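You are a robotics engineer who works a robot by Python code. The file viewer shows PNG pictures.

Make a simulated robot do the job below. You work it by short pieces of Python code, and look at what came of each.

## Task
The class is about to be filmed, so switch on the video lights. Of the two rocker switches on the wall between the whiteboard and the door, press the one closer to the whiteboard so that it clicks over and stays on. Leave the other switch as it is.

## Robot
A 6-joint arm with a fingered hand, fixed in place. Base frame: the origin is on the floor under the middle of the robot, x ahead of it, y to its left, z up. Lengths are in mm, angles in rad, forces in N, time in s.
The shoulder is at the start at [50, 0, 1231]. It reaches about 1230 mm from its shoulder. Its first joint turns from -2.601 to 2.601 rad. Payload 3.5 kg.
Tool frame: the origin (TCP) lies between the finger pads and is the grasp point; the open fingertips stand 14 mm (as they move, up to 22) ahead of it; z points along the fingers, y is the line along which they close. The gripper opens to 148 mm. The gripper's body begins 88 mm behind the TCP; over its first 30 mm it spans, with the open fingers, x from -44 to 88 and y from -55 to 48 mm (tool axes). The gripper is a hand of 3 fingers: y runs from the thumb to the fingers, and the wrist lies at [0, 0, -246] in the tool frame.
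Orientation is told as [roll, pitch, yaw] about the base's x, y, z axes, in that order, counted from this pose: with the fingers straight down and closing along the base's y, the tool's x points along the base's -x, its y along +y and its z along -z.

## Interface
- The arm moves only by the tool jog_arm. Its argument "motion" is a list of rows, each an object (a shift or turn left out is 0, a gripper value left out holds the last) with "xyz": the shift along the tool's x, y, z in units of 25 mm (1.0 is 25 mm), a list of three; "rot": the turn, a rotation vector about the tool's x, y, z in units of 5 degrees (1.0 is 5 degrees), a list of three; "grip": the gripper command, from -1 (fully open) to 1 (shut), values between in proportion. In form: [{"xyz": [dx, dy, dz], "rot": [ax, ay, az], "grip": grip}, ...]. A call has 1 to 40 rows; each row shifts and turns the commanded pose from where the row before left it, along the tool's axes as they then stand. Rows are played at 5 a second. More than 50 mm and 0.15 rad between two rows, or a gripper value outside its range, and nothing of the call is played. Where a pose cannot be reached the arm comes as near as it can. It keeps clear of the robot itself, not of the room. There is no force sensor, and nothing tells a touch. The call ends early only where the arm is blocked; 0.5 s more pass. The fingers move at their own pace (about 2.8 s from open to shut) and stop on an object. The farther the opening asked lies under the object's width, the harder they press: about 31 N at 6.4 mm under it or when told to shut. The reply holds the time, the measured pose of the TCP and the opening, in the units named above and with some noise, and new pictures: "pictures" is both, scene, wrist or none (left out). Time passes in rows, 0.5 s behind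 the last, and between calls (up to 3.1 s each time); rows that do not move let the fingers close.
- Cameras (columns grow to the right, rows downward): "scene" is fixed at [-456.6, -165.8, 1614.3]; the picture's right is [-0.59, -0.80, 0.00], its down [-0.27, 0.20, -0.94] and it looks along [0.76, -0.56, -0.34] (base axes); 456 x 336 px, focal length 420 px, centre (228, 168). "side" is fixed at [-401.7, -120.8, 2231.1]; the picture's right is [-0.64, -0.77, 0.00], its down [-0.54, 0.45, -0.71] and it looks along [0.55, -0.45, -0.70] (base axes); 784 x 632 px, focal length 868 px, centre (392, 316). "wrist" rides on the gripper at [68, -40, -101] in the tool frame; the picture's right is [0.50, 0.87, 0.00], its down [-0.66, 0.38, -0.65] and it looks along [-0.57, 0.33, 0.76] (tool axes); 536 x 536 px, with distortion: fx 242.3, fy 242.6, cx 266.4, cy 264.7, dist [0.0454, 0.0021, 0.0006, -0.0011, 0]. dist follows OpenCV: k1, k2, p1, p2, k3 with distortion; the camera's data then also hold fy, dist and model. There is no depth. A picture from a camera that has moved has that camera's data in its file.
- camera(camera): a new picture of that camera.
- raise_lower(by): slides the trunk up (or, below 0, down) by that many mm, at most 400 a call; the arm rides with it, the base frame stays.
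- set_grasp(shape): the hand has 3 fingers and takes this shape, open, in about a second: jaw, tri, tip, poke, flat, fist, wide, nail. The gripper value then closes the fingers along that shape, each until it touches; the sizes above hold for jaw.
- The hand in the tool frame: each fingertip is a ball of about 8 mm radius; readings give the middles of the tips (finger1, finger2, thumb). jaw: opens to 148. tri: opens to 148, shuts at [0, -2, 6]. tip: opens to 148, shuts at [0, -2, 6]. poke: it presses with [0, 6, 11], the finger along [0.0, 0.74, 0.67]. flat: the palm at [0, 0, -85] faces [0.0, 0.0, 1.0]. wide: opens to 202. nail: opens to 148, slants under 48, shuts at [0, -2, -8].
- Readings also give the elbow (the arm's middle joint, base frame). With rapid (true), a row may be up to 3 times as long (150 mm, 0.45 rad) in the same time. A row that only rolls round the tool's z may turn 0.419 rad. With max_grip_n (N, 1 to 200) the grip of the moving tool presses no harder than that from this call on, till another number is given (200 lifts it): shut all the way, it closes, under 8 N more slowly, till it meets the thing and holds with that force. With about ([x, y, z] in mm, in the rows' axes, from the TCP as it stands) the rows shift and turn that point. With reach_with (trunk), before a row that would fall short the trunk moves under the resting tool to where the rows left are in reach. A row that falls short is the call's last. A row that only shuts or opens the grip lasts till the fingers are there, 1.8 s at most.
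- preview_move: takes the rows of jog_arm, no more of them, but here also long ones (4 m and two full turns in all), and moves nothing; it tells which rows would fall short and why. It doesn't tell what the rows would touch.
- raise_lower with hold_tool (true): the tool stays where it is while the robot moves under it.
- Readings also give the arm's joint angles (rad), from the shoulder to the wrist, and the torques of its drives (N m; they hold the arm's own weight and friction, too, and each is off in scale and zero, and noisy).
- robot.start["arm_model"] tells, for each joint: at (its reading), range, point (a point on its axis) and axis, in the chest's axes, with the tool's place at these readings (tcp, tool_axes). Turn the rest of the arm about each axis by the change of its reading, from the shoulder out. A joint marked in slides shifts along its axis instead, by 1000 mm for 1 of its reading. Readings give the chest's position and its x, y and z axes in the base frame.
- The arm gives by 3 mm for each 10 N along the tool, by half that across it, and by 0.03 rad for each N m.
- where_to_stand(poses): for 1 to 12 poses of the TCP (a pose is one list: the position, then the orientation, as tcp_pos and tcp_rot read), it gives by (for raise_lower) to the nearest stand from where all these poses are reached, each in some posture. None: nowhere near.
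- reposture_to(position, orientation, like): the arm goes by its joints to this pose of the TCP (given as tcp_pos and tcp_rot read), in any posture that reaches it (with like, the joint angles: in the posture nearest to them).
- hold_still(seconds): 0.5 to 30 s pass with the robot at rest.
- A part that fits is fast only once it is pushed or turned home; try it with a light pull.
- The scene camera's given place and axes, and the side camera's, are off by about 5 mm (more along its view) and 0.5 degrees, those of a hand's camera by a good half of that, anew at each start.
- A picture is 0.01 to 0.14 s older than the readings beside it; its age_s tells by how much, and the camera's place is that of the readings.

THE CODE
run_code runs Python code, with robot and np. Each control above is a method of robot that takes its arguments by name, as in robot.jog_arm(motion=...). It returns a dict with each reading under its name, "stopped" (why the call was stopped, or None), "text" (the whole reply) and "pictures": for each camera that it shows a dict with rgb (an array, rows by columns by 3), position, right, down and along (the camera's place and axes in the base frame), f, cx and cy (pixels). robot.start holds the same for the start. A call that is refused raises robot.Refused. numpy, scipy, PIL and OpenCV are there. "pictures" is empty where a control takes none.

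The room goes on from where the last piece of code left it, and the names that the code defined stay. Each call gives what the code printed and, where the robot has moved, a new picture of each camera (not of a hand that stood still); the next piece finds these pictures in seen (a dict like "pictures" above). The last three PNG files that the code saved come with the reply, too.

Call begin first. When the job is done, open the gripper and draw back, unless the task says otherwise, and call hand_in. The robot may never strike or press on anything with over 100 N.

Request:
begin()

```text
The code runs in /workdir/runs/start0.
t: 0.0
tcp_pos: [784.9, -393.2, 986.0]
tcp_rot: [-0.001, 0.001, -0.001]
grip_width: 147.7
shape: jaw
fingertips: [[71.5, 40.2, 5.9], [-70.8, 40.5, 6.2], [0.2, -82.0, 6.0]]
joint angles: [0.49, 0.0, 0.176, 0.218, 0.0, -1.571, -2.061]
joint torques: [-0.04, -0.02, 0.24, -0.25, -0.03, 0.0, -0.01]
elbow: [694.9, -344.4, 1229.8]
trunk travel left (down, up): [-746.0, 224.0]
chest position: [-0.4, -1.0, 1231.6]
chest axes: [[1.0, 0.0, 0.0], [0.0, 1.0, 0.0], [0.0, 0.0, 1.0]]
at 0 s; pictures: scene, wrist, side
```

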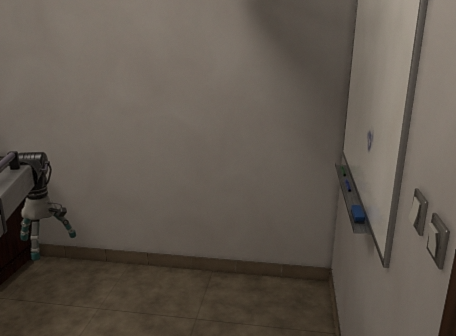

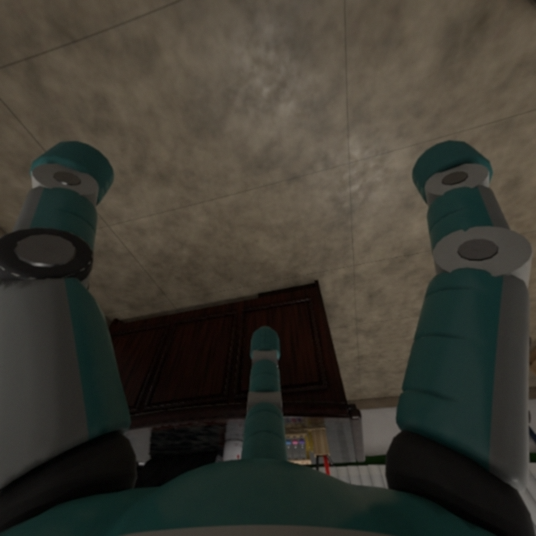

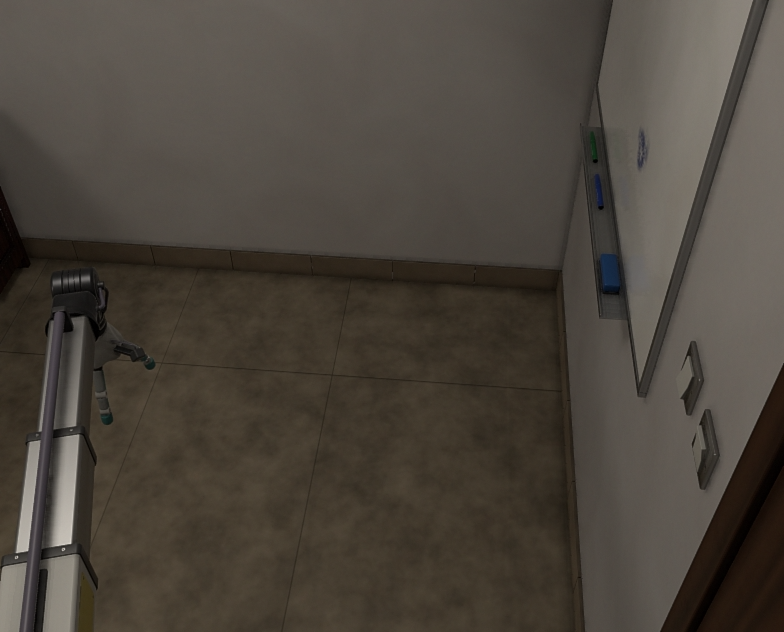

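```python
import pprint
from PIL import Image
s=robot.start
for k,v in s.items():
    if k!='pictures': pprint.pprint((k,v))
for k,p in s['pictures'].items():
    print(k,{a:b for a,b in p.items() if a!='rgb'})
def crop(p,box,sc,name,gain=1.6):
    im=Image.fromarray(np.clip(p['rgb'].astype(float)*gain,0,255).astype(np.uint8)).crop(box)
    im=im.resize((im.width*sc,im.height*sc),Image.BICUBIC); im.save(name)
crop(s['pictures']['scene'],(376,170,456,290),8,'a.png')
crop(s['pictures']['side'],(630,320,770,510),6,'b.png')
```

```text
('stopped', None)
('text',
 't: 0.0\n'
 'tcp_pos: [784.9, -393.2, 986.0]\n'
 'tcp_rot: [-0.001, 0.001, -0.001]\n'
 'grip_width: 147.7\n'
 'shape: jaw\n'
 'fingertips: [[71.5, 40.2, 5.9], [-70.8, 40.5, 6.2], [0.2, -82.0, 6.0]]\n'
 'joint angles: [0.49, 0.0, 0.176, 0.218, 0.0, -1.571, -2.061]\n'
 'joint torques: [-0.04, -0.02, 0.24, -0.25, -0.03, 0.0, -0.01]\n'
 'elbow: [694.9, -344.4, 1229.8]\n'
 'trunk travel left (down, up): [-746.0, 224.0]\n'
 'chest position: [-0.4, -1.0, 1231.6]\n'
 'chest axes: [[1.0, 0.0, 0.0], [0.0, 1.0, 0.0], [0.0, 0.0, 1.0]]')
('t', 0.0)
('tcp_pos', [784.9, -393.2, 986.0])
('tcp_rot', [-0.001, 0.001, -0.001])
('grip_width', 147.7)
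('shape', 'jaw')
('fingertips', [[71.5, 40.2, 5.9], [-70.8, 40.5, 6.2], [0.2, -82.0, 6.0]])
('joint angles', [0.49, 0.0, 0.176, 0.218, 0.0, -1.571, -2.061])
('joint torques', [-0.04, -0.02, 0.24, -0.25, -0.03, 0.0, -0.01])
('elbow', [694.9, -344.4, 1229.8])
('trunk travel left (down, up)', [-746.0, 224.0])
('chest position', [-0.4, -1.0, 1231.6])
('chest axes', [[1.0, 0.0, 0.0], [0.0, 1.0, 0.0], [0.0, 0.0, 1.0]])
('arm_model',
 {'at': [0.49079, 0.0, 0.1761, 0.21764, 0.0, -1.5708, -2.06158],
  'axis': [[0.0, 0.0, -1.0],
           [0.0, 0.0, 0.0],
           [0.882, -0.4713, 0.0],
           [0.882, -0.4713, 0.0],
           [0.882, -0.4713, 0.0],
           [-0.4713, -0.882, 0.0001],
           [0.0, -0.0001, -1.0]],
  'point': [[50.0, 0.0, -109.9],
            [50.0, 0.0, 0.1],
            [487.5, -233.8, 0.1],
            [697.1, -345.7, 0.1],
            [697.1, -345.7, 0.1],
            [785.3, -392.9, 0.1],
            [785.3, -392.9, -64.9]],
  'range': [[-2.56563, 2.56563],
            [0.0, 0.0],
            [0.0, 0.27925],
            [0.0, 0.27925],
            [-2.86234, 2.86234],
            [-2.00713, 2.00713],
            [-3.00197, 3.00197]],
  'slides': [False, False, True, True, False, False, False],
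  'tcp': [785.3, -392.9, -245.6],
  'tool_axes': [[-1.0, 0.0, 0.0], [0.0, 1.0, -0.0001], [0.0, -0.0001, -1.0]]})
scene {'position': array([-456.6, -165.8, 1614.3]), 'right': array([-0.5947, -0.804 ,  0.    ]), 'down': array([-0.2703,  0.1999, -0.9418]), 'along': array([ 0.7572, -0.5601, -0.3362]), 'f': 419.5, 'cx': 228.0, 'cy': 168.0, 'age_s': 0.026}
wrist {'position': array([ 716.7, -431.5, 1086. ]), 'right': array([-4.990e-01,  8.666e-01,  3.000e-04]), 'down': array([0.6564, 0.3777, 0.653 ]), 'along': array([ 0.5658,  0.326 , -0.7574]), 'f': 242.3, 'cx': 266.4, 'cy': 264.7, 'fy': 242.6, 'dist': array([ 0.0454,  0.0021,  0.0006, -0.0011,  0.    ]), 'model': 'radial', 'age_s': 0.027}
side {'position': array([-401.7, -120.8, 2231.1]), 'right': array([-0.6353, -0.7722,  0.    ]), 'down': array([-0.5415,  0.4455, -0.713 ]), 'along': array([ 0.5506, -0.453 , -0.7011]), 'f': 868.2, 'cx': 392.0, 'cy': 316.0, 'age_s': 0.029}
at 0 s; pictures: a.png, b.png
```

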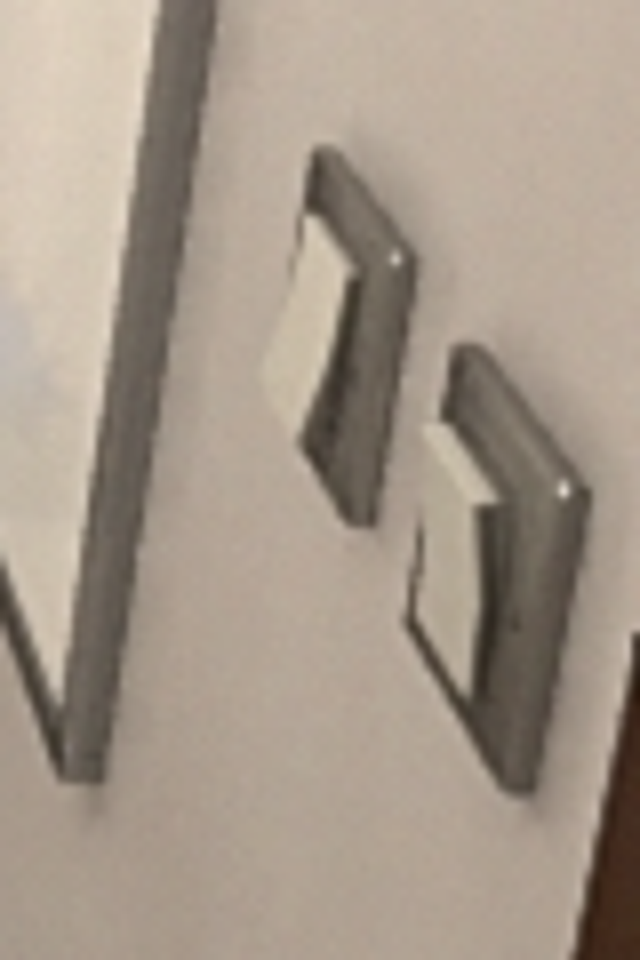

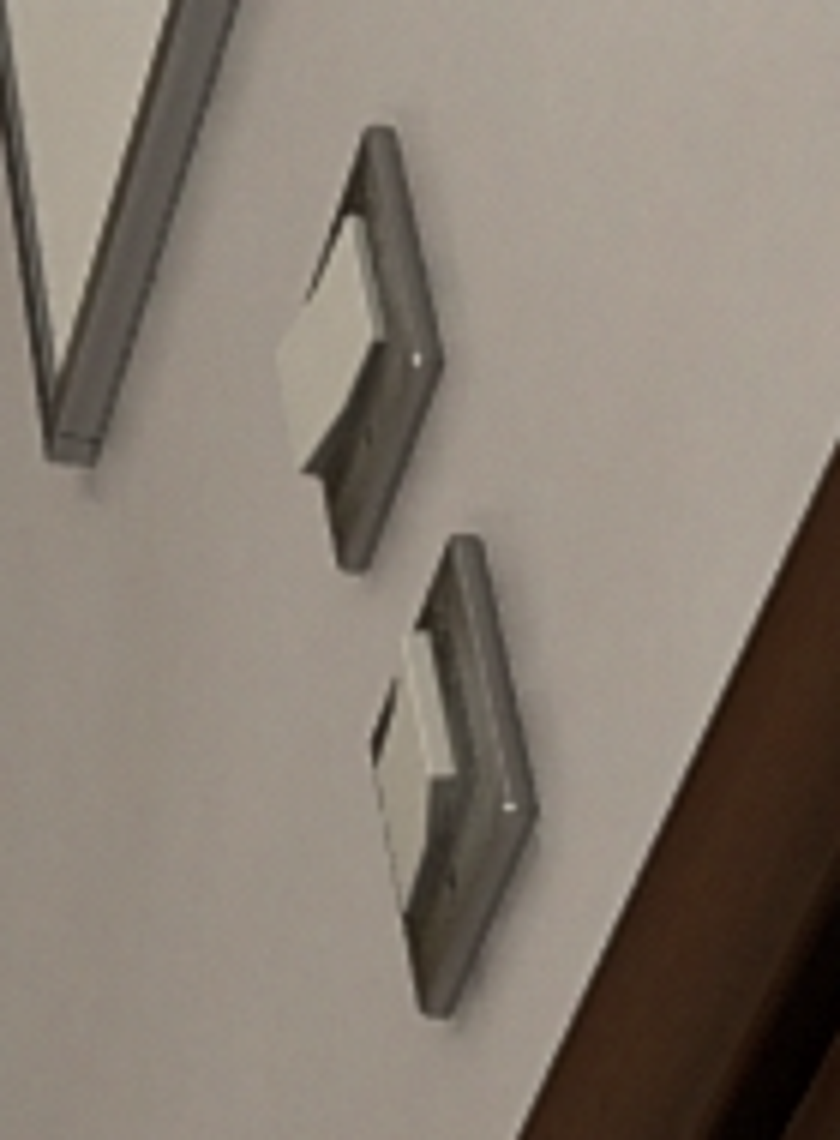

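```python
import cv2
from scipy.spatial.transform import Rotation as Ro
def ray(p,u,v):
    if 'dist' in p:
        K=np.array([[p['f'],0,p['cx']],[0,p['fy'],p['cy']],[0,0,1.]])
        x,y=cv2.undistortPoints(np.array([[[u,v]]],float),K,np.array(p['dist']))[0,0]
    else: x,y=(u-p['cx'])/p['f'],(v-p['cy'])/p['f']
    d=np.array(p['along'])+x*np.array(p['right'])+y*np.array(p['down'])
    return np.array(p['position'],float),d/np.linalg.norm(d)
def tri(*rs):
    A=np.zeros((3,3));b=np.zeros(3)
    for o,d in rs:
        M=np.eye(3)-np.outer(d,d);A+=M;b+=M@o
    x=np.linalg.solve(A,b)
    return x,[round(float(np.linalg.norm(np.cross(x-o,d))),1) for o,d in rs]
def proj(p,X):
    d=np.array(X)-p['position']; c=np.array([d@p['right'],d@p['down'],d@p['along']])
    if 'dist' in p:
        K=np.array([[p['f'],0,p['cx']],[0,p['fy'],p['cy']],[0,0,1.]])
        return cv2.projectPoints(c[None],np.zeros(3),np.zeros(3),K,np.array(p['dist']))[0][0,0]
    return np.array([p['cx']+p['f']*c[0]/c[2],p['cy']+p['f']*c[1]/c[2]])
sc=s['pictures']['scene'];sd=s['pictures']['side']
A=lambda u,v:ray(sc,376+u/8,170+v/8)
B=lambda u,v:ray(sd,630+u/6,320+v/6)
for n,a,b in [('s1 TL',(325,147),(380,127)),('s1 TR',(414,258),(442,362)),('s1 BR',(365,526),(355,573)),('s1 glint',(396,258),(417,358)),
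 ('s2 TL',(468,345),(467,537)),('s2 TR',(589,492),(538,812)),('s2 BR',(520,795),(437,1018)),('wb',(85,782),(75,464)),
 ('r1 TL',(308,215),(352,218)),('r1 TR',(355,272),(380,342)),('r1 BR',(298,440),(303,470)),('r1 BL',(262,375),(277,352))]:
    print(n,*tri(A(*a),B(*b)))
def onz(r,z=0): o,d=r; return o+d*(z-o[2])/d[2]
for uv in [(558,291),(568,450),(577,620),(300,274),(30,258)]: print(uv,onz(ray(sd,*uv)))
print(tri(ray(sc,354,235),ray(sd,600,318)))
print(tri(ray(sc,335,165),ray(sd,581,124)))
```

```text
s1 TL [   40.44942329 -1116.6518499   1216.0377742 ] [0.0, 0.0]
s1 TR [  -21.22211934 -1059.18853687  1216.12932353] [0.3, 0.3]
s1 BR [  -20.24441871 -1058.76875097  1129.15680445] [0.2, 0.2]
s1 glint [  -16.52223597 -1056.66492183  1215.15641623] [0.4, 0.4]
s2 TL [  -60.94075382 -1015.30066381  1216.58352213] [0.2, 0.2]
s2 TR [-123.29751098 -957.23761606 1217.39131709] [0.1, 0.1]
s2 BR [-121.24932343 -956.91293708 1129.48134476] [0.1, 0.1]
wb [  155.32213734 -1234.84827799   881.33934382] [0.7, 0.7]
r1 TL [   31.22185207 -1096.7706177   1201.40453993] [0.6, 0.6]
r1 TR [   -2.00092823 -1064.45947529  1203.25315662] [0.1, 0.1]
r1 BR [    5.57753518 -1063.05728547  1145.43884488] [0.4, 0.4]
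r1 BL [   35.48032899 -1091.22385291  1147.00962359] [0.2, 0.2]
(558, 291) [ 1056.22968491 -2131.94021326     0.        ]
(568, 450) [  528.6379144  -1608.24262163     0.        ]
(577, 620) [  127.75582075 -1203.90464257     0.        ]
(300, 274) [ 1754.12072739 -1435.22640805     0.        ]
(30, 258) [2506.09643921 -669.77372469    0.        ]
(array([  376.26864209, -1365.71425987,   856.4290341 ]), [1.5, 1.5])
(array([  953.1523089 , -1949.02127891,   848.94981256]), [2.6, 2.6])
at 0 s; pictures: none, as the robot has not moved
```

```python
r=robot.set_grasp(shape='poke');print(r['text'])
r=robot.hold_still(seconds=1);print(r['text'])
R0=np.diag([-1.,1,-1])
def Rof(rpy): return Ro.from_euler('xyz',rpy).as_matrix()@R0
def rpyof(R): return Ro.from_matrix(R@R0.T).as_euler('xyz')
p=robot.camera(camera='side')['pictures']['side'];crop(p,(40,250,200,450),5,'a.png',2)
p=robot.camera(camera='scene')['pictures']['scene'];crop(p,(0,140,110,280),7,'b.png',2)
```

```text
t: 1.6
tcp_pos: [784.9, -393.2, 986.0]
tcp_rot: [-0.001, 0.001, -0.001]
grip_width: 0.1
shape: poke
fingertips: [[15.2, 8.2, -29.5], [-15.6, 8.4, -31.1], [0.0, 5.2, 4.0]]
joint angles: [0.49, 0.0, 0.176, 0.218, 0.0, -1.571, -2.061]
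joint torques: [-0.06, -0.03, 0.2, 0.24, -0.02, 0.0, 0.0]
elbow: [694.9, -344.4, 1229.8]
trunk travel left (down, up): [-746.0, 224.0]
chest position: [-0.4, -1.0, 1231.6]
chest axes: [[1.0, 0.0, 0.0], [0.0, 1.0, 0.0], [0.0, 0.0, 1.0]]
t: 2.6
tcp_pos: [784.9, -393.2, 986.0]
tcp_rot: [-0.001, 0.001, -0.001]
grip_width: 0.1
shape: poke
fingertips: [[17.0, 9.8, -33.0], [-15.3, 10.2, -32.4], [-0.9, 0.5, 6.0]]
joint angles: [0.49, 0.0, 0.176, 0.218, 0.0, -1.571, -2.061]
joint torques: [0.05, -0.03, 0.18, 0.2, 0.0, 0.0, 0.0]
elbow: [694.9, -344.4, 1229.8]
trunk travel left (down, up): [-746.0, 224.0]
chest position: [-0.4, -1.0, 1231.6]
chest axes: [[1.0, 0.0, 0.0], [0.0, 1.0, 0.0], [0.0, 0.0, 1.0]]
at 3 s; pictures: scene, wrist, side, a.png, b.png
```

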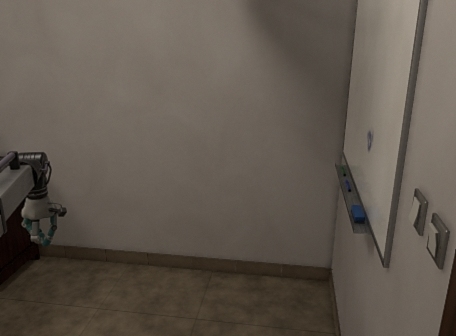

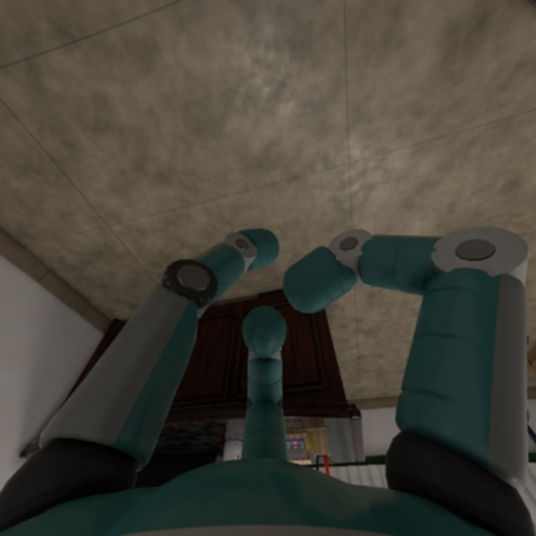

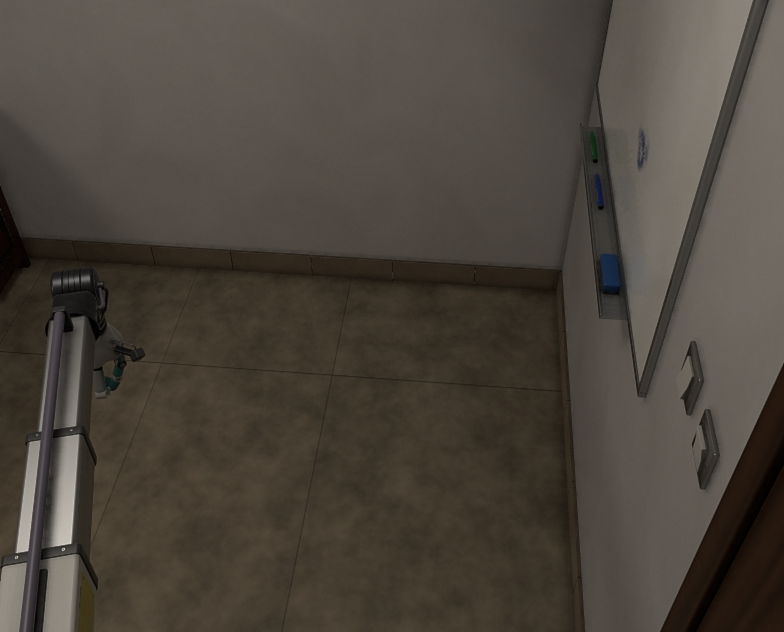

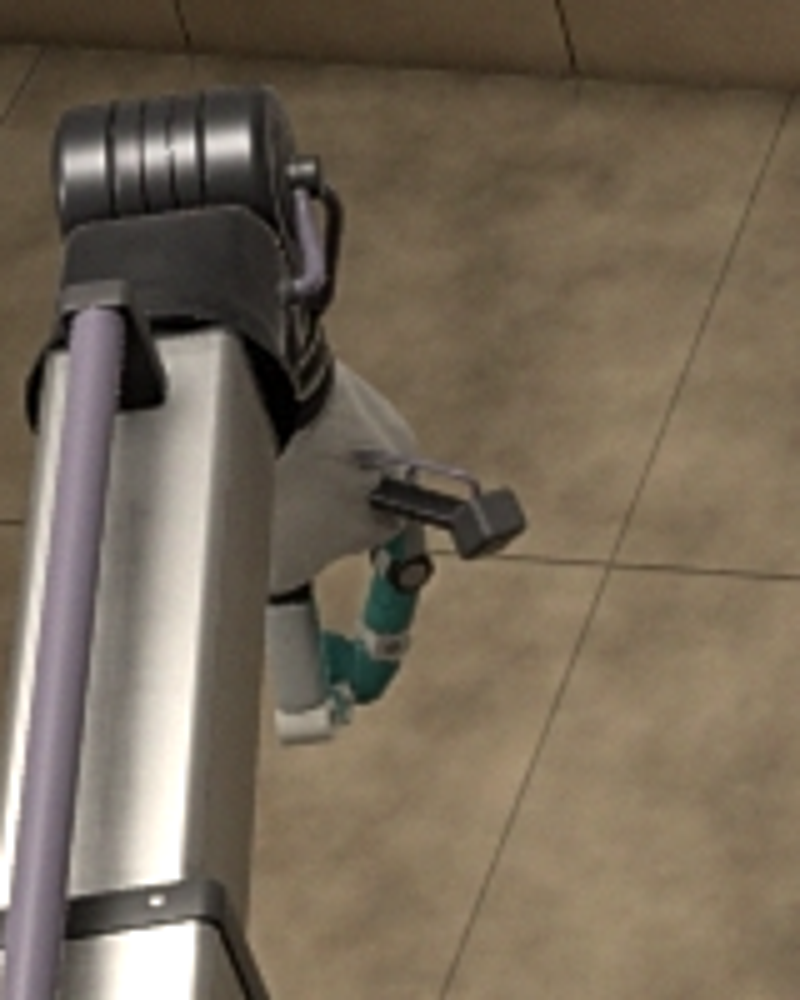

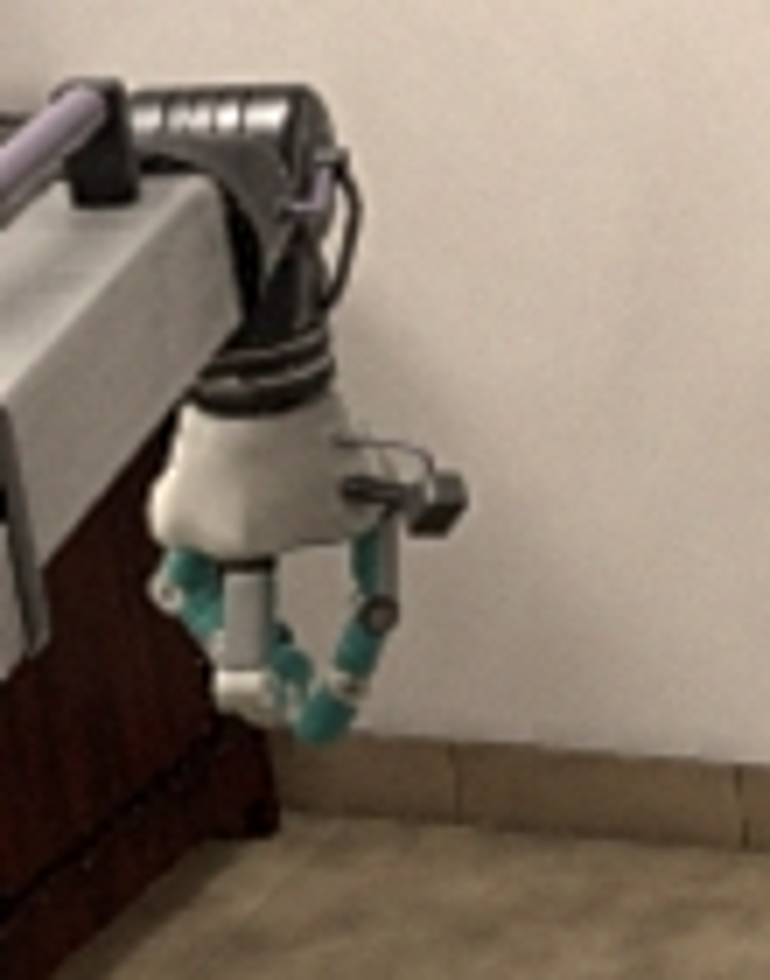

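```python
am=s['arm_model']
def fk(q,chest=np.array([0,0,1231.6])):
    R=np.eye(3);t=np.zeros(3)
    for i in range(7):
        ax=np.array(am['axis'][i]);pt=np.array(am['point'][i]);d=q[i]-am['at'][i]
        if np.linalg.norm(ax)<.5: continue
        ax=ax/np.linalg.norm(ax)
        if am['slides'][i]: Ri=np.eye(3);ti=ax*1000*d
        else: Ri=Ro.from_rotvec(ax*d).as_matrix();ti=pt-Ri@pt
        t=R@ti+t;R=R@Ri
    return R@np.array(am['tcp'])+t+chest, R@np.array(am['tool_axes']).T
from scipy.optimize import least_squares
n=np.array([0.703,0.711,0]);n/=np.linalg.norm(n);up=np.array([0,0,1.]);w=np.cross(up,-n)
def ik(P,R,q0):
    def full(x): return np.array([x[0],0,x[1],x[1],x[2],x[3],x[4]])
    def f(x):
        p,r_=fk(full(x));return np.r_[(p-P)[:2]/200,Ro.from_matrix(r_@R.T).as_rotvec()]
    x=least_squares(f,[q0[0],q0[2],q0[4],q0[5],q0[6]]);return full(x.x),x.cost
sw=np.array([20,-1077,1231.6])
q0=np.array(r['joint angles'])
for sg in (1,-1):
    y=up*sg;z=-n;R=np.c_[np.cross(y,z),y,z]
    for d in (170,0):
        print(sg,d,*ik(sw+n*d,R,[1.3,0,.2,.2,-1.5,-1,-1]),rpyof(R))
print(fk(q0))
```

```text
1 170 [ 1.24708445  0.          0.19214691  0.19214691 -1.57070955 -1.10354177
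  1.57077003] 5.428105025727313e-20 [1.57079633 0.         2.36185214]
1 0 [ 1.41400086  0.          0.23678009  0.23678009 -1.57071098 -0.93662536
  1.57077276] 4.998372525682864e-19 [1.57079633 0.         2.36185214]
-1 170 [ 1.24708445  0.          0.19214691  0.19214691 -1.57070955 -1.10354177
 -1.57082262] 1.5669180613061764e-30 [-1.57079633  0.         -0.77974052]
-1 0 [ 1.41400086  0.          0.23678009  0.23678009 -1.57071098 -0.93662536
 -1.5708199 ] 3.72893332753773e-30 [-1.57079633  0.         -0.77974052]
(array([ 785.79622453, -392.41821945,  986.00000491]), array([[-9.99999962e-01, -2.09989335e-04, -1.76391202e-04],
       [-2.09988300e-04,  9.99999983e-01, -5.88159731e-06],
       [ 1.76392433e-04, -5.84455700e-06, -9.99999989e-01]]))
at 3 s; pictures: none, as the robot has not moved
```

```python
def rows_from(poses,P0,R0_):
    rows=[];P,R=np.array(P0,float),R0_
    for P1,R1 in poses:
        rows.append({'xyz':(R.T@(P1-P)/25).tolist(),'rot':(Ro.from_matrix(R.T@R1).as_rotvec()/np.radians(5)).tolist()})
        P,R=P1,R1
    return rows
y=-up;z=-n;RT=np.c_[np.cross(y,z),y,z]
q1,_=ik(sw+n*190,RT,[1.3,0,.2,.2,-1.5,-1,-1])
N=36
poses=[fk(q0+(q1-q0)*(0.5-0.5*np.cos(np.pi*k/N))) for k in range(1,N+1)]
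rows=rows_from(poses,*fk(q0))
print(max(np.linalg.norm(x['xyz'])*25 for x in rows),max(np.linalg.norm(x['rot'])*.0873 for x in rows))
print('wall clearance',[int((p-sw)@n) for p,_ in poses])
pv=robot.preview_move(motion=rows);print(pv['text'])
```

```text
41.39521636415313 0.07841161091652032
wall clearance [1023, 1018, 1009, 996, 981, 962, 939, 913, 885, 854, 820, 784, 747, 708, 668, 628, 588, 549, 511, 474, 439, 406, 375, 346, 320, 297, 276, 257, 241, 227, 215, 206, 199, 194, 191, 189]
every row is in reach
fingertips at the last pose, as now bent (base frame): [[164.0, -907.0, 1221.0], [187.0, -931.0, 1222.0], [149.0, -947.0, 1231.0]]
at 3 s; pictures: scene, wrist, side
```

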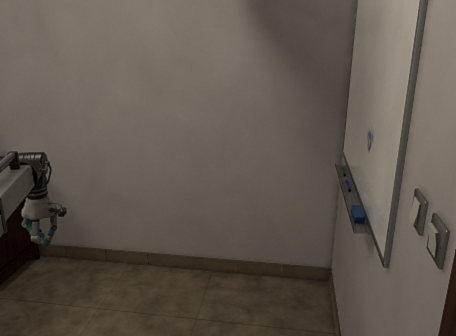

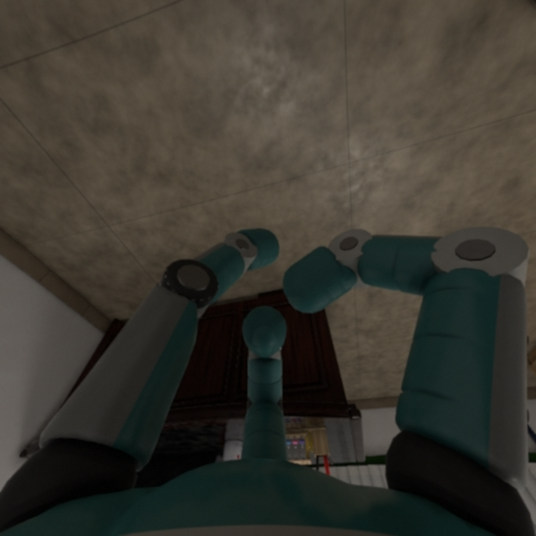

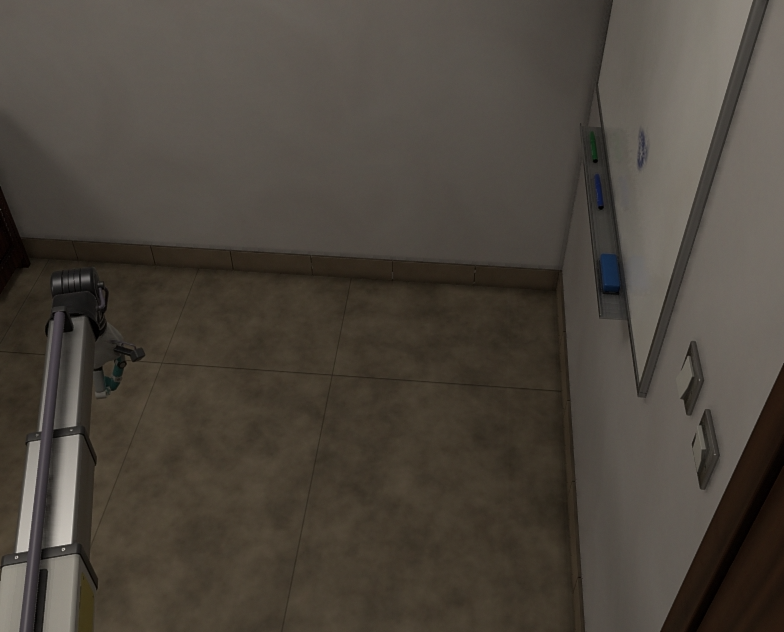

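```python
r=robot.jog_arm(motion=rows,pictures='both');print(r['text']);V1=dict(r['pictures'])
print({a:b for a,b in V1['wrist'].items() if a!='rgb'})
```

```text
t: 10.1
tcp_pos: [153.3, -941.4, 1231.1]
tcp_rot: [-1.575, 0.003, -0.783]
grip_width: 0.1
shape: poke
fingertips: [[17.0, 9.8, -33.0], [-15.3, 10.2, -32.4], [-0.9, 0.5, 6.0]]
joint angles: [1.225, 0.0, 0.171, 0.204, -1.574, -1.127, -1.573]
joint torques: [-0.4, -0.03, -0.04, -0.03, -0.97, -0.02, 0.0]
elbow: [294.5, -672.1, 1230.7]
joints allow a turn about the tool's z of: [4.538, -1.396]
trunk travel left (down, up): [-746.0, 224.0]
chest position: [-0.2, -0.8, 1231.0]
chest axes: [[1.0, 0.0, 0.0], [0.0, 1.0, 0.0001], [0.0, -0.0001, 1.0]]
{'position': array([ 175.3, -822.2, 1269.5]), 'right': array([-0.3592,  0.3521, -0.8643]), 'down': array([ 0.9237,  0.0023, -0.383 ]), 'along': array([-0.1328, -0.936 , -0.326 ]), 'f': 242.3, 'cx': 266.4, 'cy': 264.7, 'fy': 242.6, 'dist': array([ 0.0454,  0.0021,  0.0006, -0.0011,  0.    ]), 'model': 'radial', 'age_s': 0.05}
at 10 s; pictures: scene, wrist, side
```

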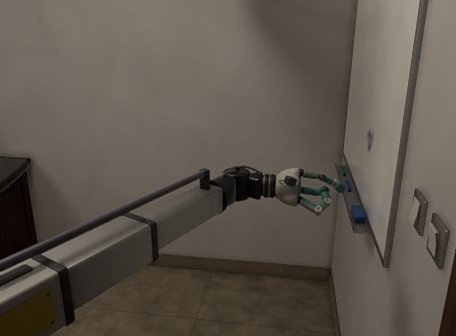

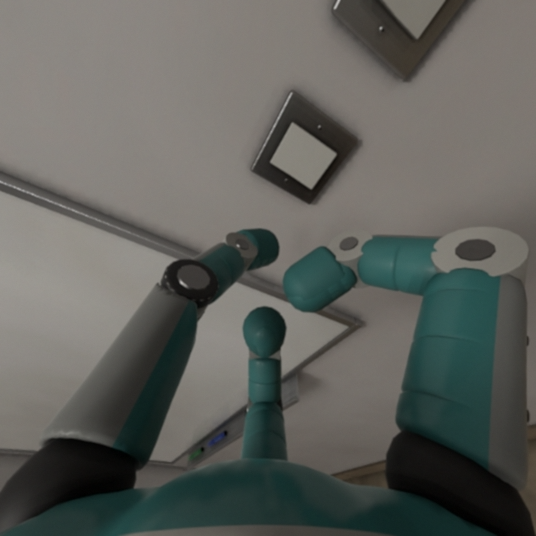

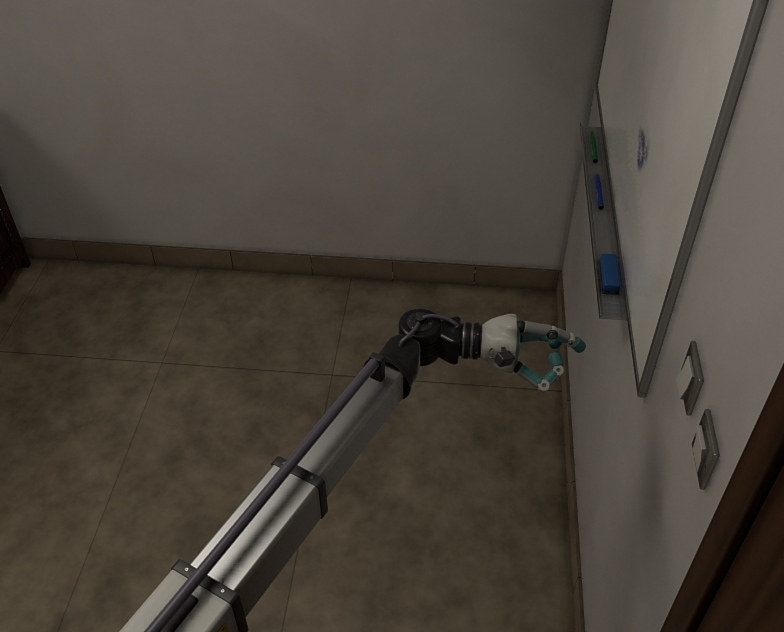

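```python
def cur():
    return np.array(r['tcp_pos'],float),Rof(r['tcp_rot'])
def go(P1,R1=None,step=15,pics='both'):
    global r
    P,R=cur()
    R1=R if R1 is None else R1
    rv=Ro.from_matrix(R.T@R1).as_rotvec()
    N=int(max(1,np.ceil(np.linalg.norm(P1-P)/step),np.ceil(np.linalg.norm(rv)/.06)))
    poses=[(P+(P1-P)*k/N,R@Ro.from_rotvec(rv*k/N).as_matrix()) for k in range(1,N+1)]
    r=robot.jog_arm(motion=rows_from(poses,P,R),pictures=pics);print(r['text']);return r
r=robot.raise_lower(by=-75);print(r['text'])
V2=robot.camera(camera='wrist')['pictures']['wrist']
P,R=cur();go(P-n*100)
V3=dict(r['pictures'])
crop(V1['wrist'],(236,76,376,216),7,'a.png')
crop(V2,(150,60,320,230),6,'b.png')
print(proj(V2,[15,-1082,1173]),proj(V3['wrist'],[15,-1082,1173]))
```

```text
t: 11.5
tcp_pos: [153.3, -942.7, 1155.9]
tcp_rot: [-1.572, 0.001, -0.782]
grip_width: 0.1
shape: poke
fingertips: [[17.0, 9.8, -33.0], [-15.3, 10.2, -32.4], [-0.9, 0.5, 6.0]]
joint angles: [1.225, 0.0, 0.171, 0.204, -1.573, -1.126, -1.571]
joint torques: [-0.1, -0.04, 0.09, -0.12, -0.86, 0.0, -0.06]
elbow: [292.0, -673.9, 1158.3]
trunk travel left (down, up): [-671.0, 299.0]
chest position: [-0.7, -0.2, 1155.7]
chest axes: [[1.0, 0.0, 0.0], [0.0, 1.0, 0.0001], [0.0, -0.0001, 1.0]]
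t: 13.3
tcp_pos: [81.9, -1014.5, 1155.8]
tcp_rot: [-1.571, 0.002, -0.782]
grip_width: 0.1
shape: poke
fingertips: [[17.0, 9.8, -33.0], [-15.3, 10.2, -32.4], [-0.9, 0.5, 6.0]]
joint angles: [1.332, 0.0, 0.195, 0.229, -1.571, -1.021, -1.571]
joint torques: [0.05, -0.04, -0.59, -0.46, -0.88, 0.07, -0.04]
elbow: [230.5, -741.6, 1158.6]
joints allow a turn about the tool's z of: [4.538, -1.396]
trunk travel left (down, up): [-671.0, 299.0]
chest position: [-0.8, -0.4, 1155.7]
chest axes: [[1.0, 0.0, 0.0001], [0.0, 1.0, 0.0002], [-0.0001, -0.0002, 1.0]]
[252.92634939 138.09220811] [248.56589284 172.03061335]
at 13 s; pictures: scene, wrist, side, a.png, b.png
```

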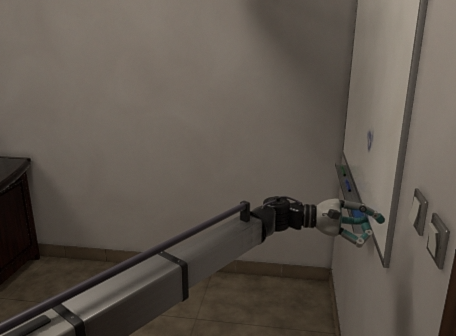

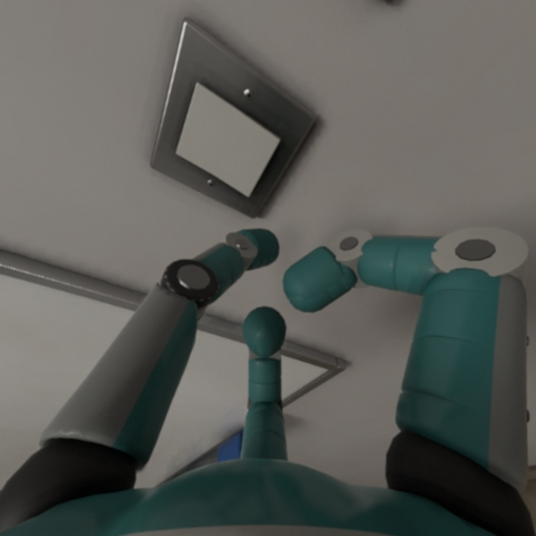

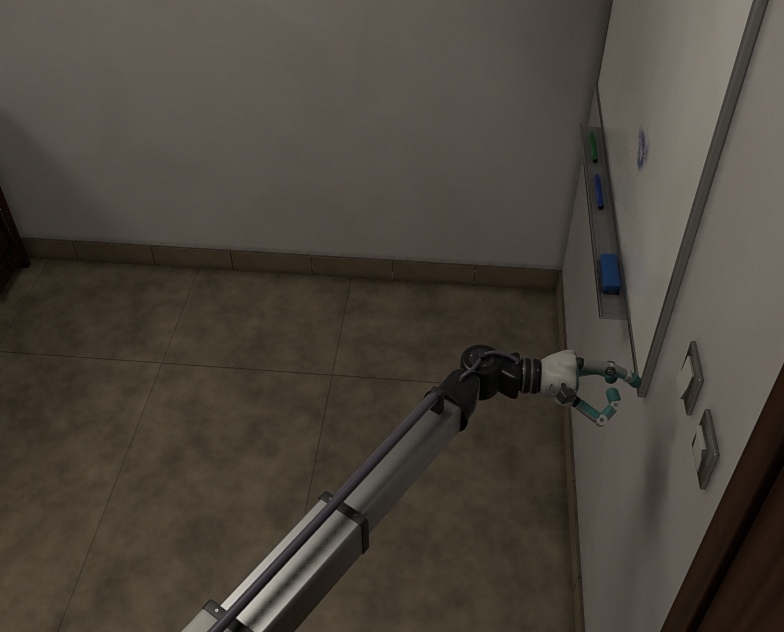

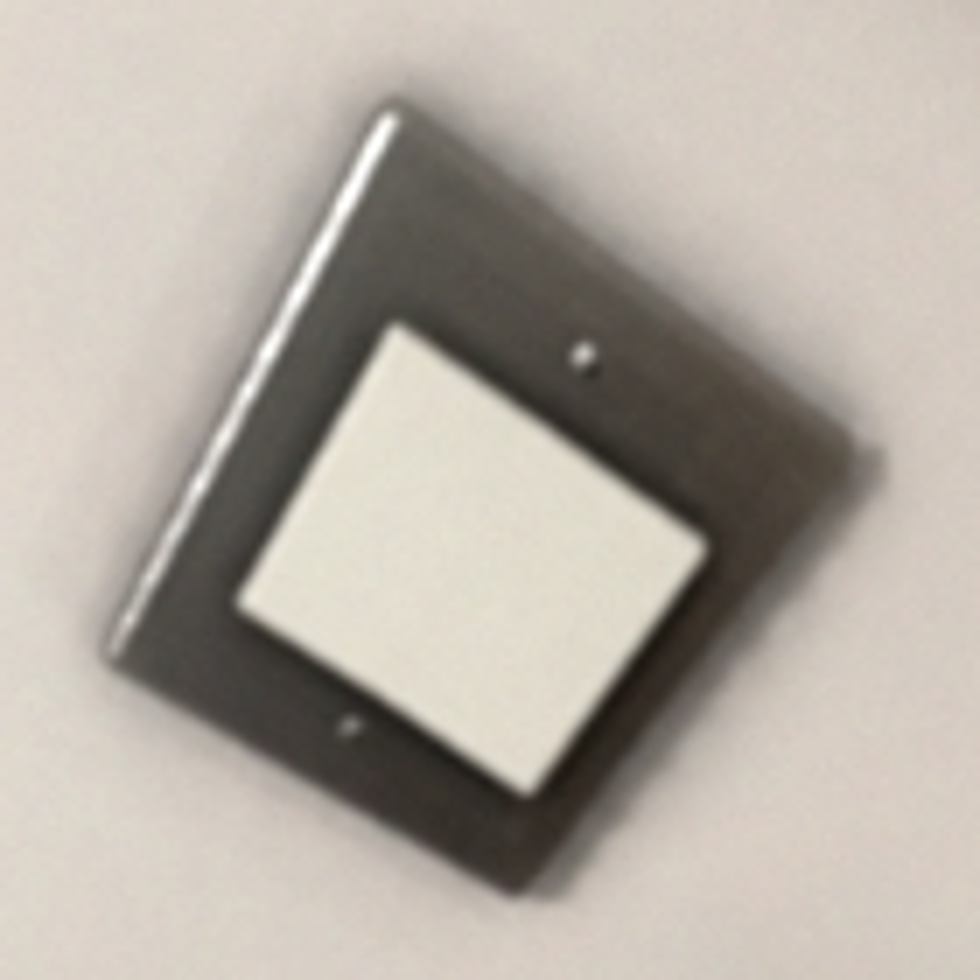

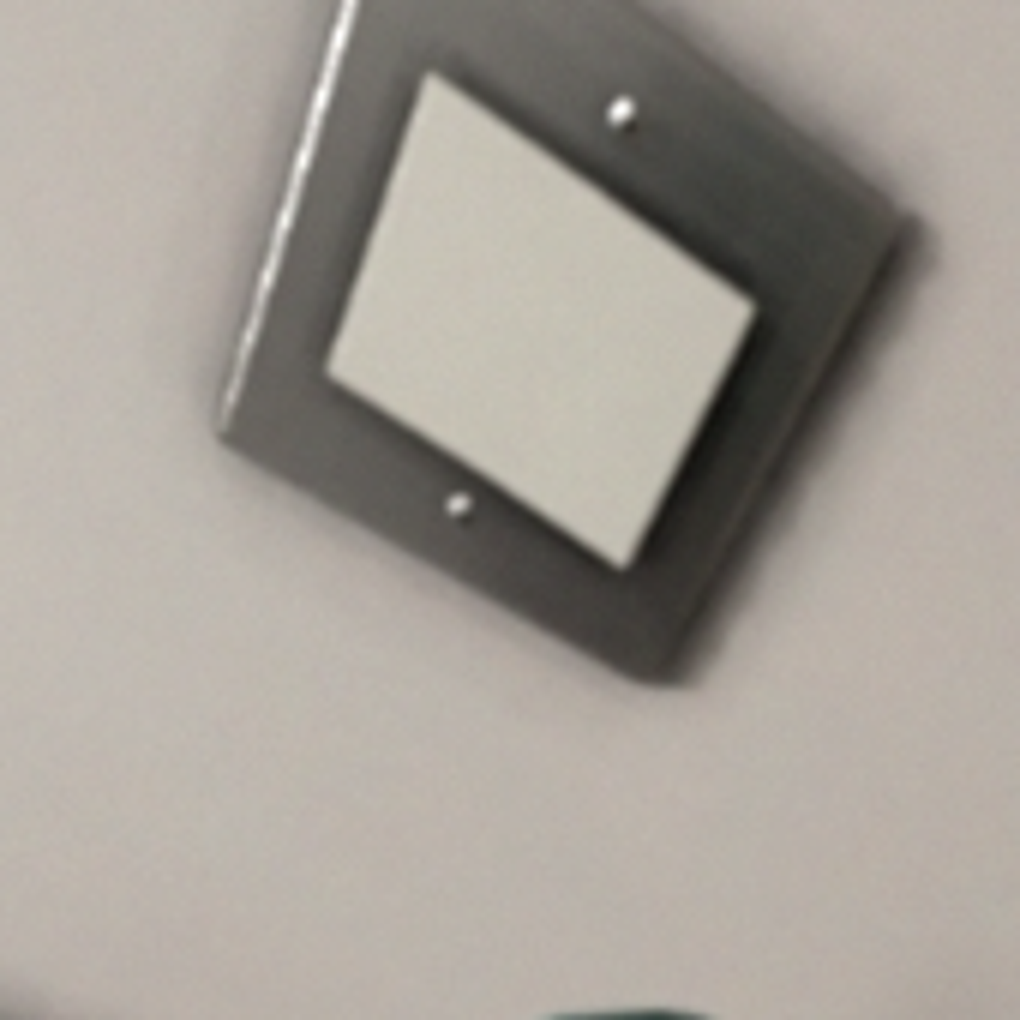

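```python
def corners(p,seed):
    g=cv2.cvtColor(p['rgb'],cv2.COLOR_RGB2GRAY).astype(np.float32)
    S=4;G=cv2.resize(g,None,fx=S,fy=S,interpolation=cv2.INTER_CUBIC)
    v=g[seed[1]-2:seed[1]+3,seed[0]-2:seed[0]+3].mean()
    m=(G>v*0.66).astype(np.uint8);_,lab=cv2.connectedComponents(m);m=(lab==lab[seed[1]*S,seed[0]*S]).astype(np.uint8)
    c=max(cv2.findContours(m,cv2.RETR_EXTERNAL,cv2.CHAIN_APPROX_NONE)[0],key=len)
    ap=cv2.approxPolyDP(c,0.03*len(c),True)[:,0].astype(float);c=c[:,0].astype(float)
    L=[]
    for i in range(4):
        a,b=ap[i],ap[(i+1)%4];d=(b-a)/np.linalg.norm(b-a);t=(c-a)@d/np.linalg.norm(b-a);e=np.abs((c-a)@np.array([-d[1],d[0]]))
        q=c[(t>.1)&(t<.9)&(e<12)];mu=q.mean(0);dd=np.linalg.svd(q-mu)[2][0];nn=np.array([-dd[1],dd[0]]);L.append((nn,nn@mu))
    C=np.array([np.linalg.solve([L[i-1][0],L[i][0]],[L[i-1][1],L[i][1]]) for i in range(4)])
    C=(C+.5)/S-.5;mu=C.mean(0)
    return np.array([C[C[:,1].argmin()],C[C[:,0].argmax()],C[C[:,1].argmax()],C[C[:,0].argmin()]])
Ws=[V1['wrist'],V2,V3['wrist']]
Cs=[corners(p,sd_) for p,sd_ in zip(Ws,[(303,156),(238,112),(226,140)])]
X=[]
for i,nm in enumerate(['top door','bot door','bot wb','top wb']):
    x,e=tri(*[ray(p,*C[i]) for p,C in zip(Ws,Cs)]);X.append(x)
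    print(nm,[C[i].round(1) for C in Cs],x.round(1),e,'n,w',round((x-sw)@n,1),round((x-sw)@w,1))
P,R=cur();print('tcp n,w',(P-sw)@n,(P-sw)@w)
T=P+R@np.array(r['fingertips'][2])
for k in ('scene','side','wrist'): print(k,proj(V3[k],T))
crop(V3['scene'],(340,175,456,275),9,'a.png');crop(V3['side'],(580,330,730,440),7,'b.png');crop(V3['wrist'],(140,0,340,320),3,'c.png')
```

```text
top door [array([291.8, 121.5]), array([220.8,  70.8]), array([196.2,  80.9])] [    5.3 -1038.2  1223.3] [0.3, 0.6, 0.7] n,w 17.3 -37.7
bot door [array([336.6, 153.5]), array([275.2, 110.7]), array([279.7, 139. ])] [    9.1 -1034.3  1168.2] [0.3, 0.5, 0.8] n,w 22.7 -37.8
bot wb [array([311. , 188.8]), array([253.5, 153.9]), array([248.3, 196.1])] [   39.7 -1065.1  1168.1] [0.4, 0.3, 0.7] n,w 22.3 5.6
top wb [array([269.4, 161.6]), array([203.9, 121.4]), array([175.2, 152.5])] [   35.7 -1069.   1223.3] [0.2, 0.6, 0.7] n,w 16.7 5.5
tcp n,w 87.96507608696173 0.07340991100702582
scene [376.87516658 215.33741207]
Traceback (most recent call last):
  File "code8", line 23, in <module>
    for k in ('scene','side','wrist'): print(k,proj(V3[k],T))
                                                    ~~^^^
KeyError: 'side'
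at 13 s; pictures: none, as the robot has not moved
```

```python
V3['side']=robot.camera(camera='side')['pictures']['side']
from PIL import ImageDraw
def mark(p,box,sc_,name,pts,gain=1.7):
    crop(p,box,sc_,name,gain);im=Image.open(name);d=ImageDraw.Draw(im)
    for x in pts:
        u,v=proj(p,x);u=(u+.5-box[0])*sc_;v=(v+.5-box[1])*sc_;d.ellipse([u-4,v-4,u+4,v+4],outline='red',width=2)
    im.save(name)
tips=[P+R@np.array(f) for f in r['fingertips']]
mark(V3['scene'],(340,175,456,275),9,'a.png',tips+X);mark(V3['side'],(580,330,730,440),7,'b.png',tips+X);mark(V3['wrist'],(140,0,340,350),3,'c.png',tips+X)
```

```text
at 13 s; pictures: a.png, b.png, c.png
```

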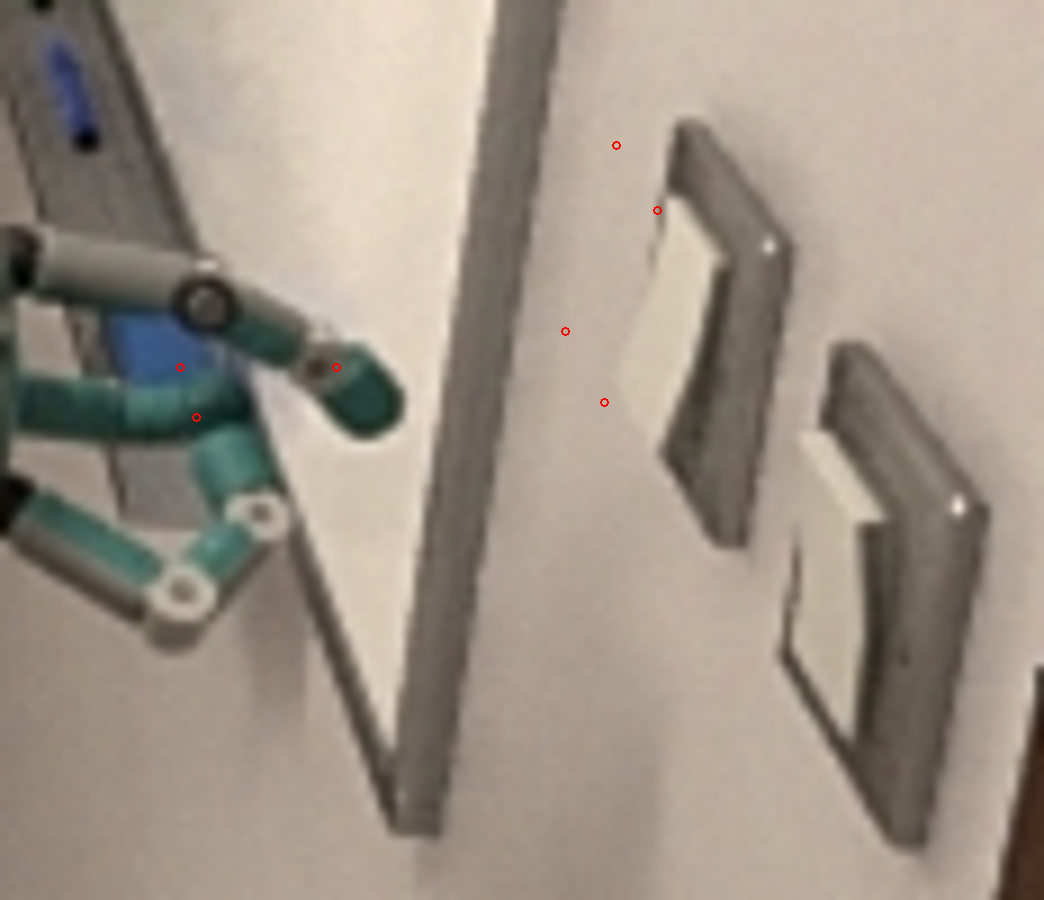

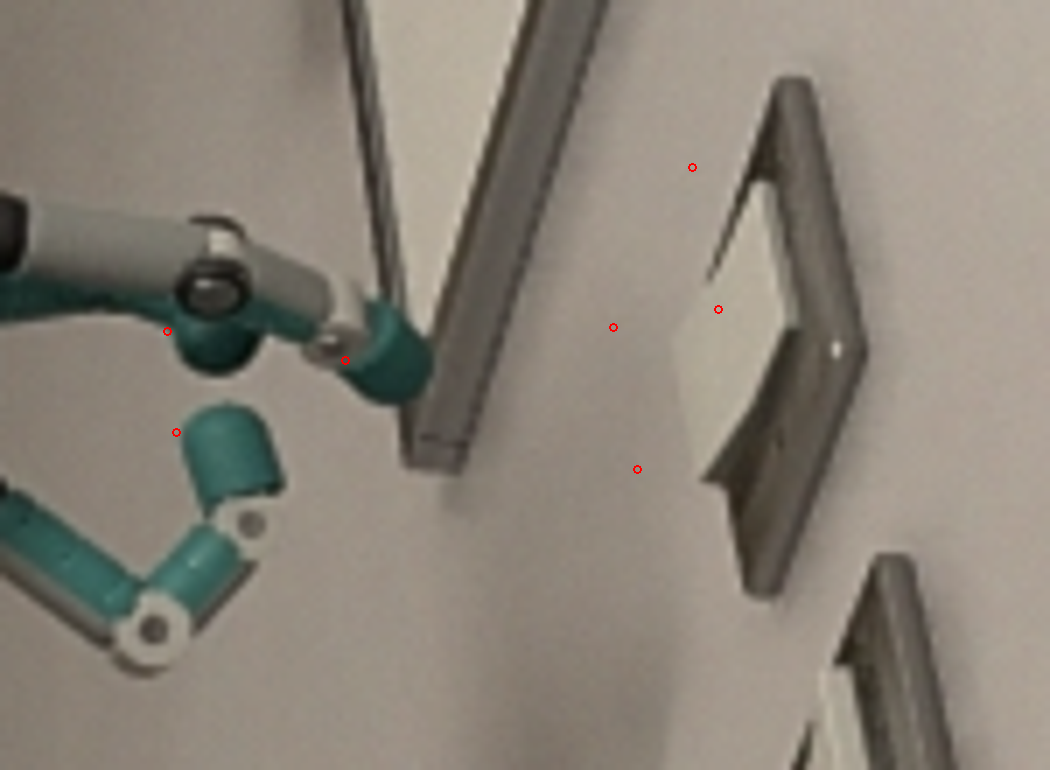

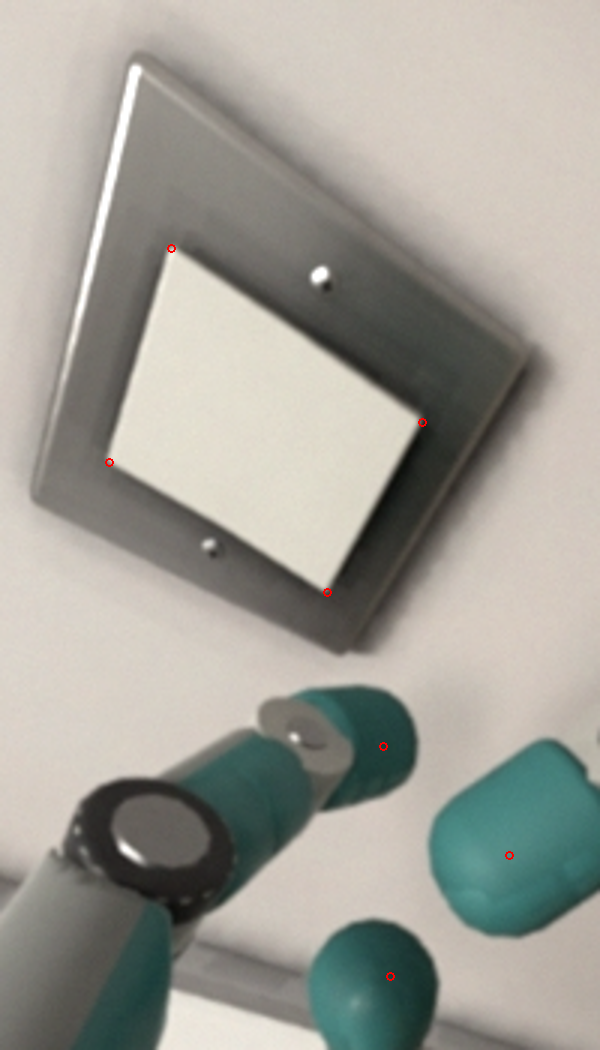

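```python
Ac=lambda u,v:ray(sc,376+u/8-.5-33/9,170+v/8-.5-37/9)
Bc=lambda u,v:ray(sd,630+u/6-.5-48/7,320+v/6-.5-8/7)
def nwz(x): return np.array([(x-sw)@n,(x-sw)@w,x[2]]).round(1)
def at(a,b,z): x=sw+a*n+b*w;x[2]=z;return x
for nm,a,b in [('r1 TL',(308,215),(352,218)),('r1 TR',(355,272),(380,342)),('r1 BR',(298,440),(303,470)),('r1 BL',(262,375),(277,352))]:
    x,e=tri(Ac(*a),Bc(*b));print(nm,nwz(x),e)
r=robot.raise_lower(by=21)
go(at(56,-15,r['tcp_pos'][2]),RT,step=8)
V4=dict(r['pictures']);V4['side']=robot.camera(camera='side')['pictures']['side']
P,R=cur();print(nwz(P));tips=[P+R@np.array(f) for f in r['fingertips']]
mark(V4['scene'],(340,175,456,275),9,'a.png',tips+X);mark(V4['side'],(580,330,730,440),7,'b.png',tips+X);mark(V4['wrist'],(140,50,380,350),3,'c.png',tips+X)
```

```text
r1 TL [  10.6    7.6 1218.7] [0.4, 0.4]
r1 TR [   9.6  -37.5 1219.8] [0.9, 0.9]
r1 BR [  16.3  -33.6 1163.4] [0.7, 0.7]
r1 BL [  17.8    6.4 1165.6] [1.2, 1.2]
t: 15.6
tcp_pos: [49.1, -1025.7, 1177.1]
tcp_rot: [-1.572, 0.001, -0.782]
grip_width: 0.1
shape: poke
fingertips: [[17.0, 9.8, -33.0], [-15.3, 10.2, -32.4], [-0.9, 0.5, 6.0]]
joint angles: [1.372, 0.0, 0.197, 0.23, -1.573, -0.981, -1.571]
joint torques: [0.11, -0.04, 0.09, 0.33, -0.76, 0.04, -0.07]
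elbow: [203.1, -754.1, 1175.3]
joints allow a turn about the tool's z of: [4.538, -1.396]
trunk travel left (down, up): [-692.0, 278.0]
chest position: [1.0, 1.0, 1176.4]
chest axes: [[1.0, 0.0, -0.0001], [0.0, 1.0, 0.0001], [0.0001, -0.0001, 1.0]]
[  56.9  -15.4 1177.1]
at 16 s; pictures: scene, wrist, side, a.png, b.png, c.png
```

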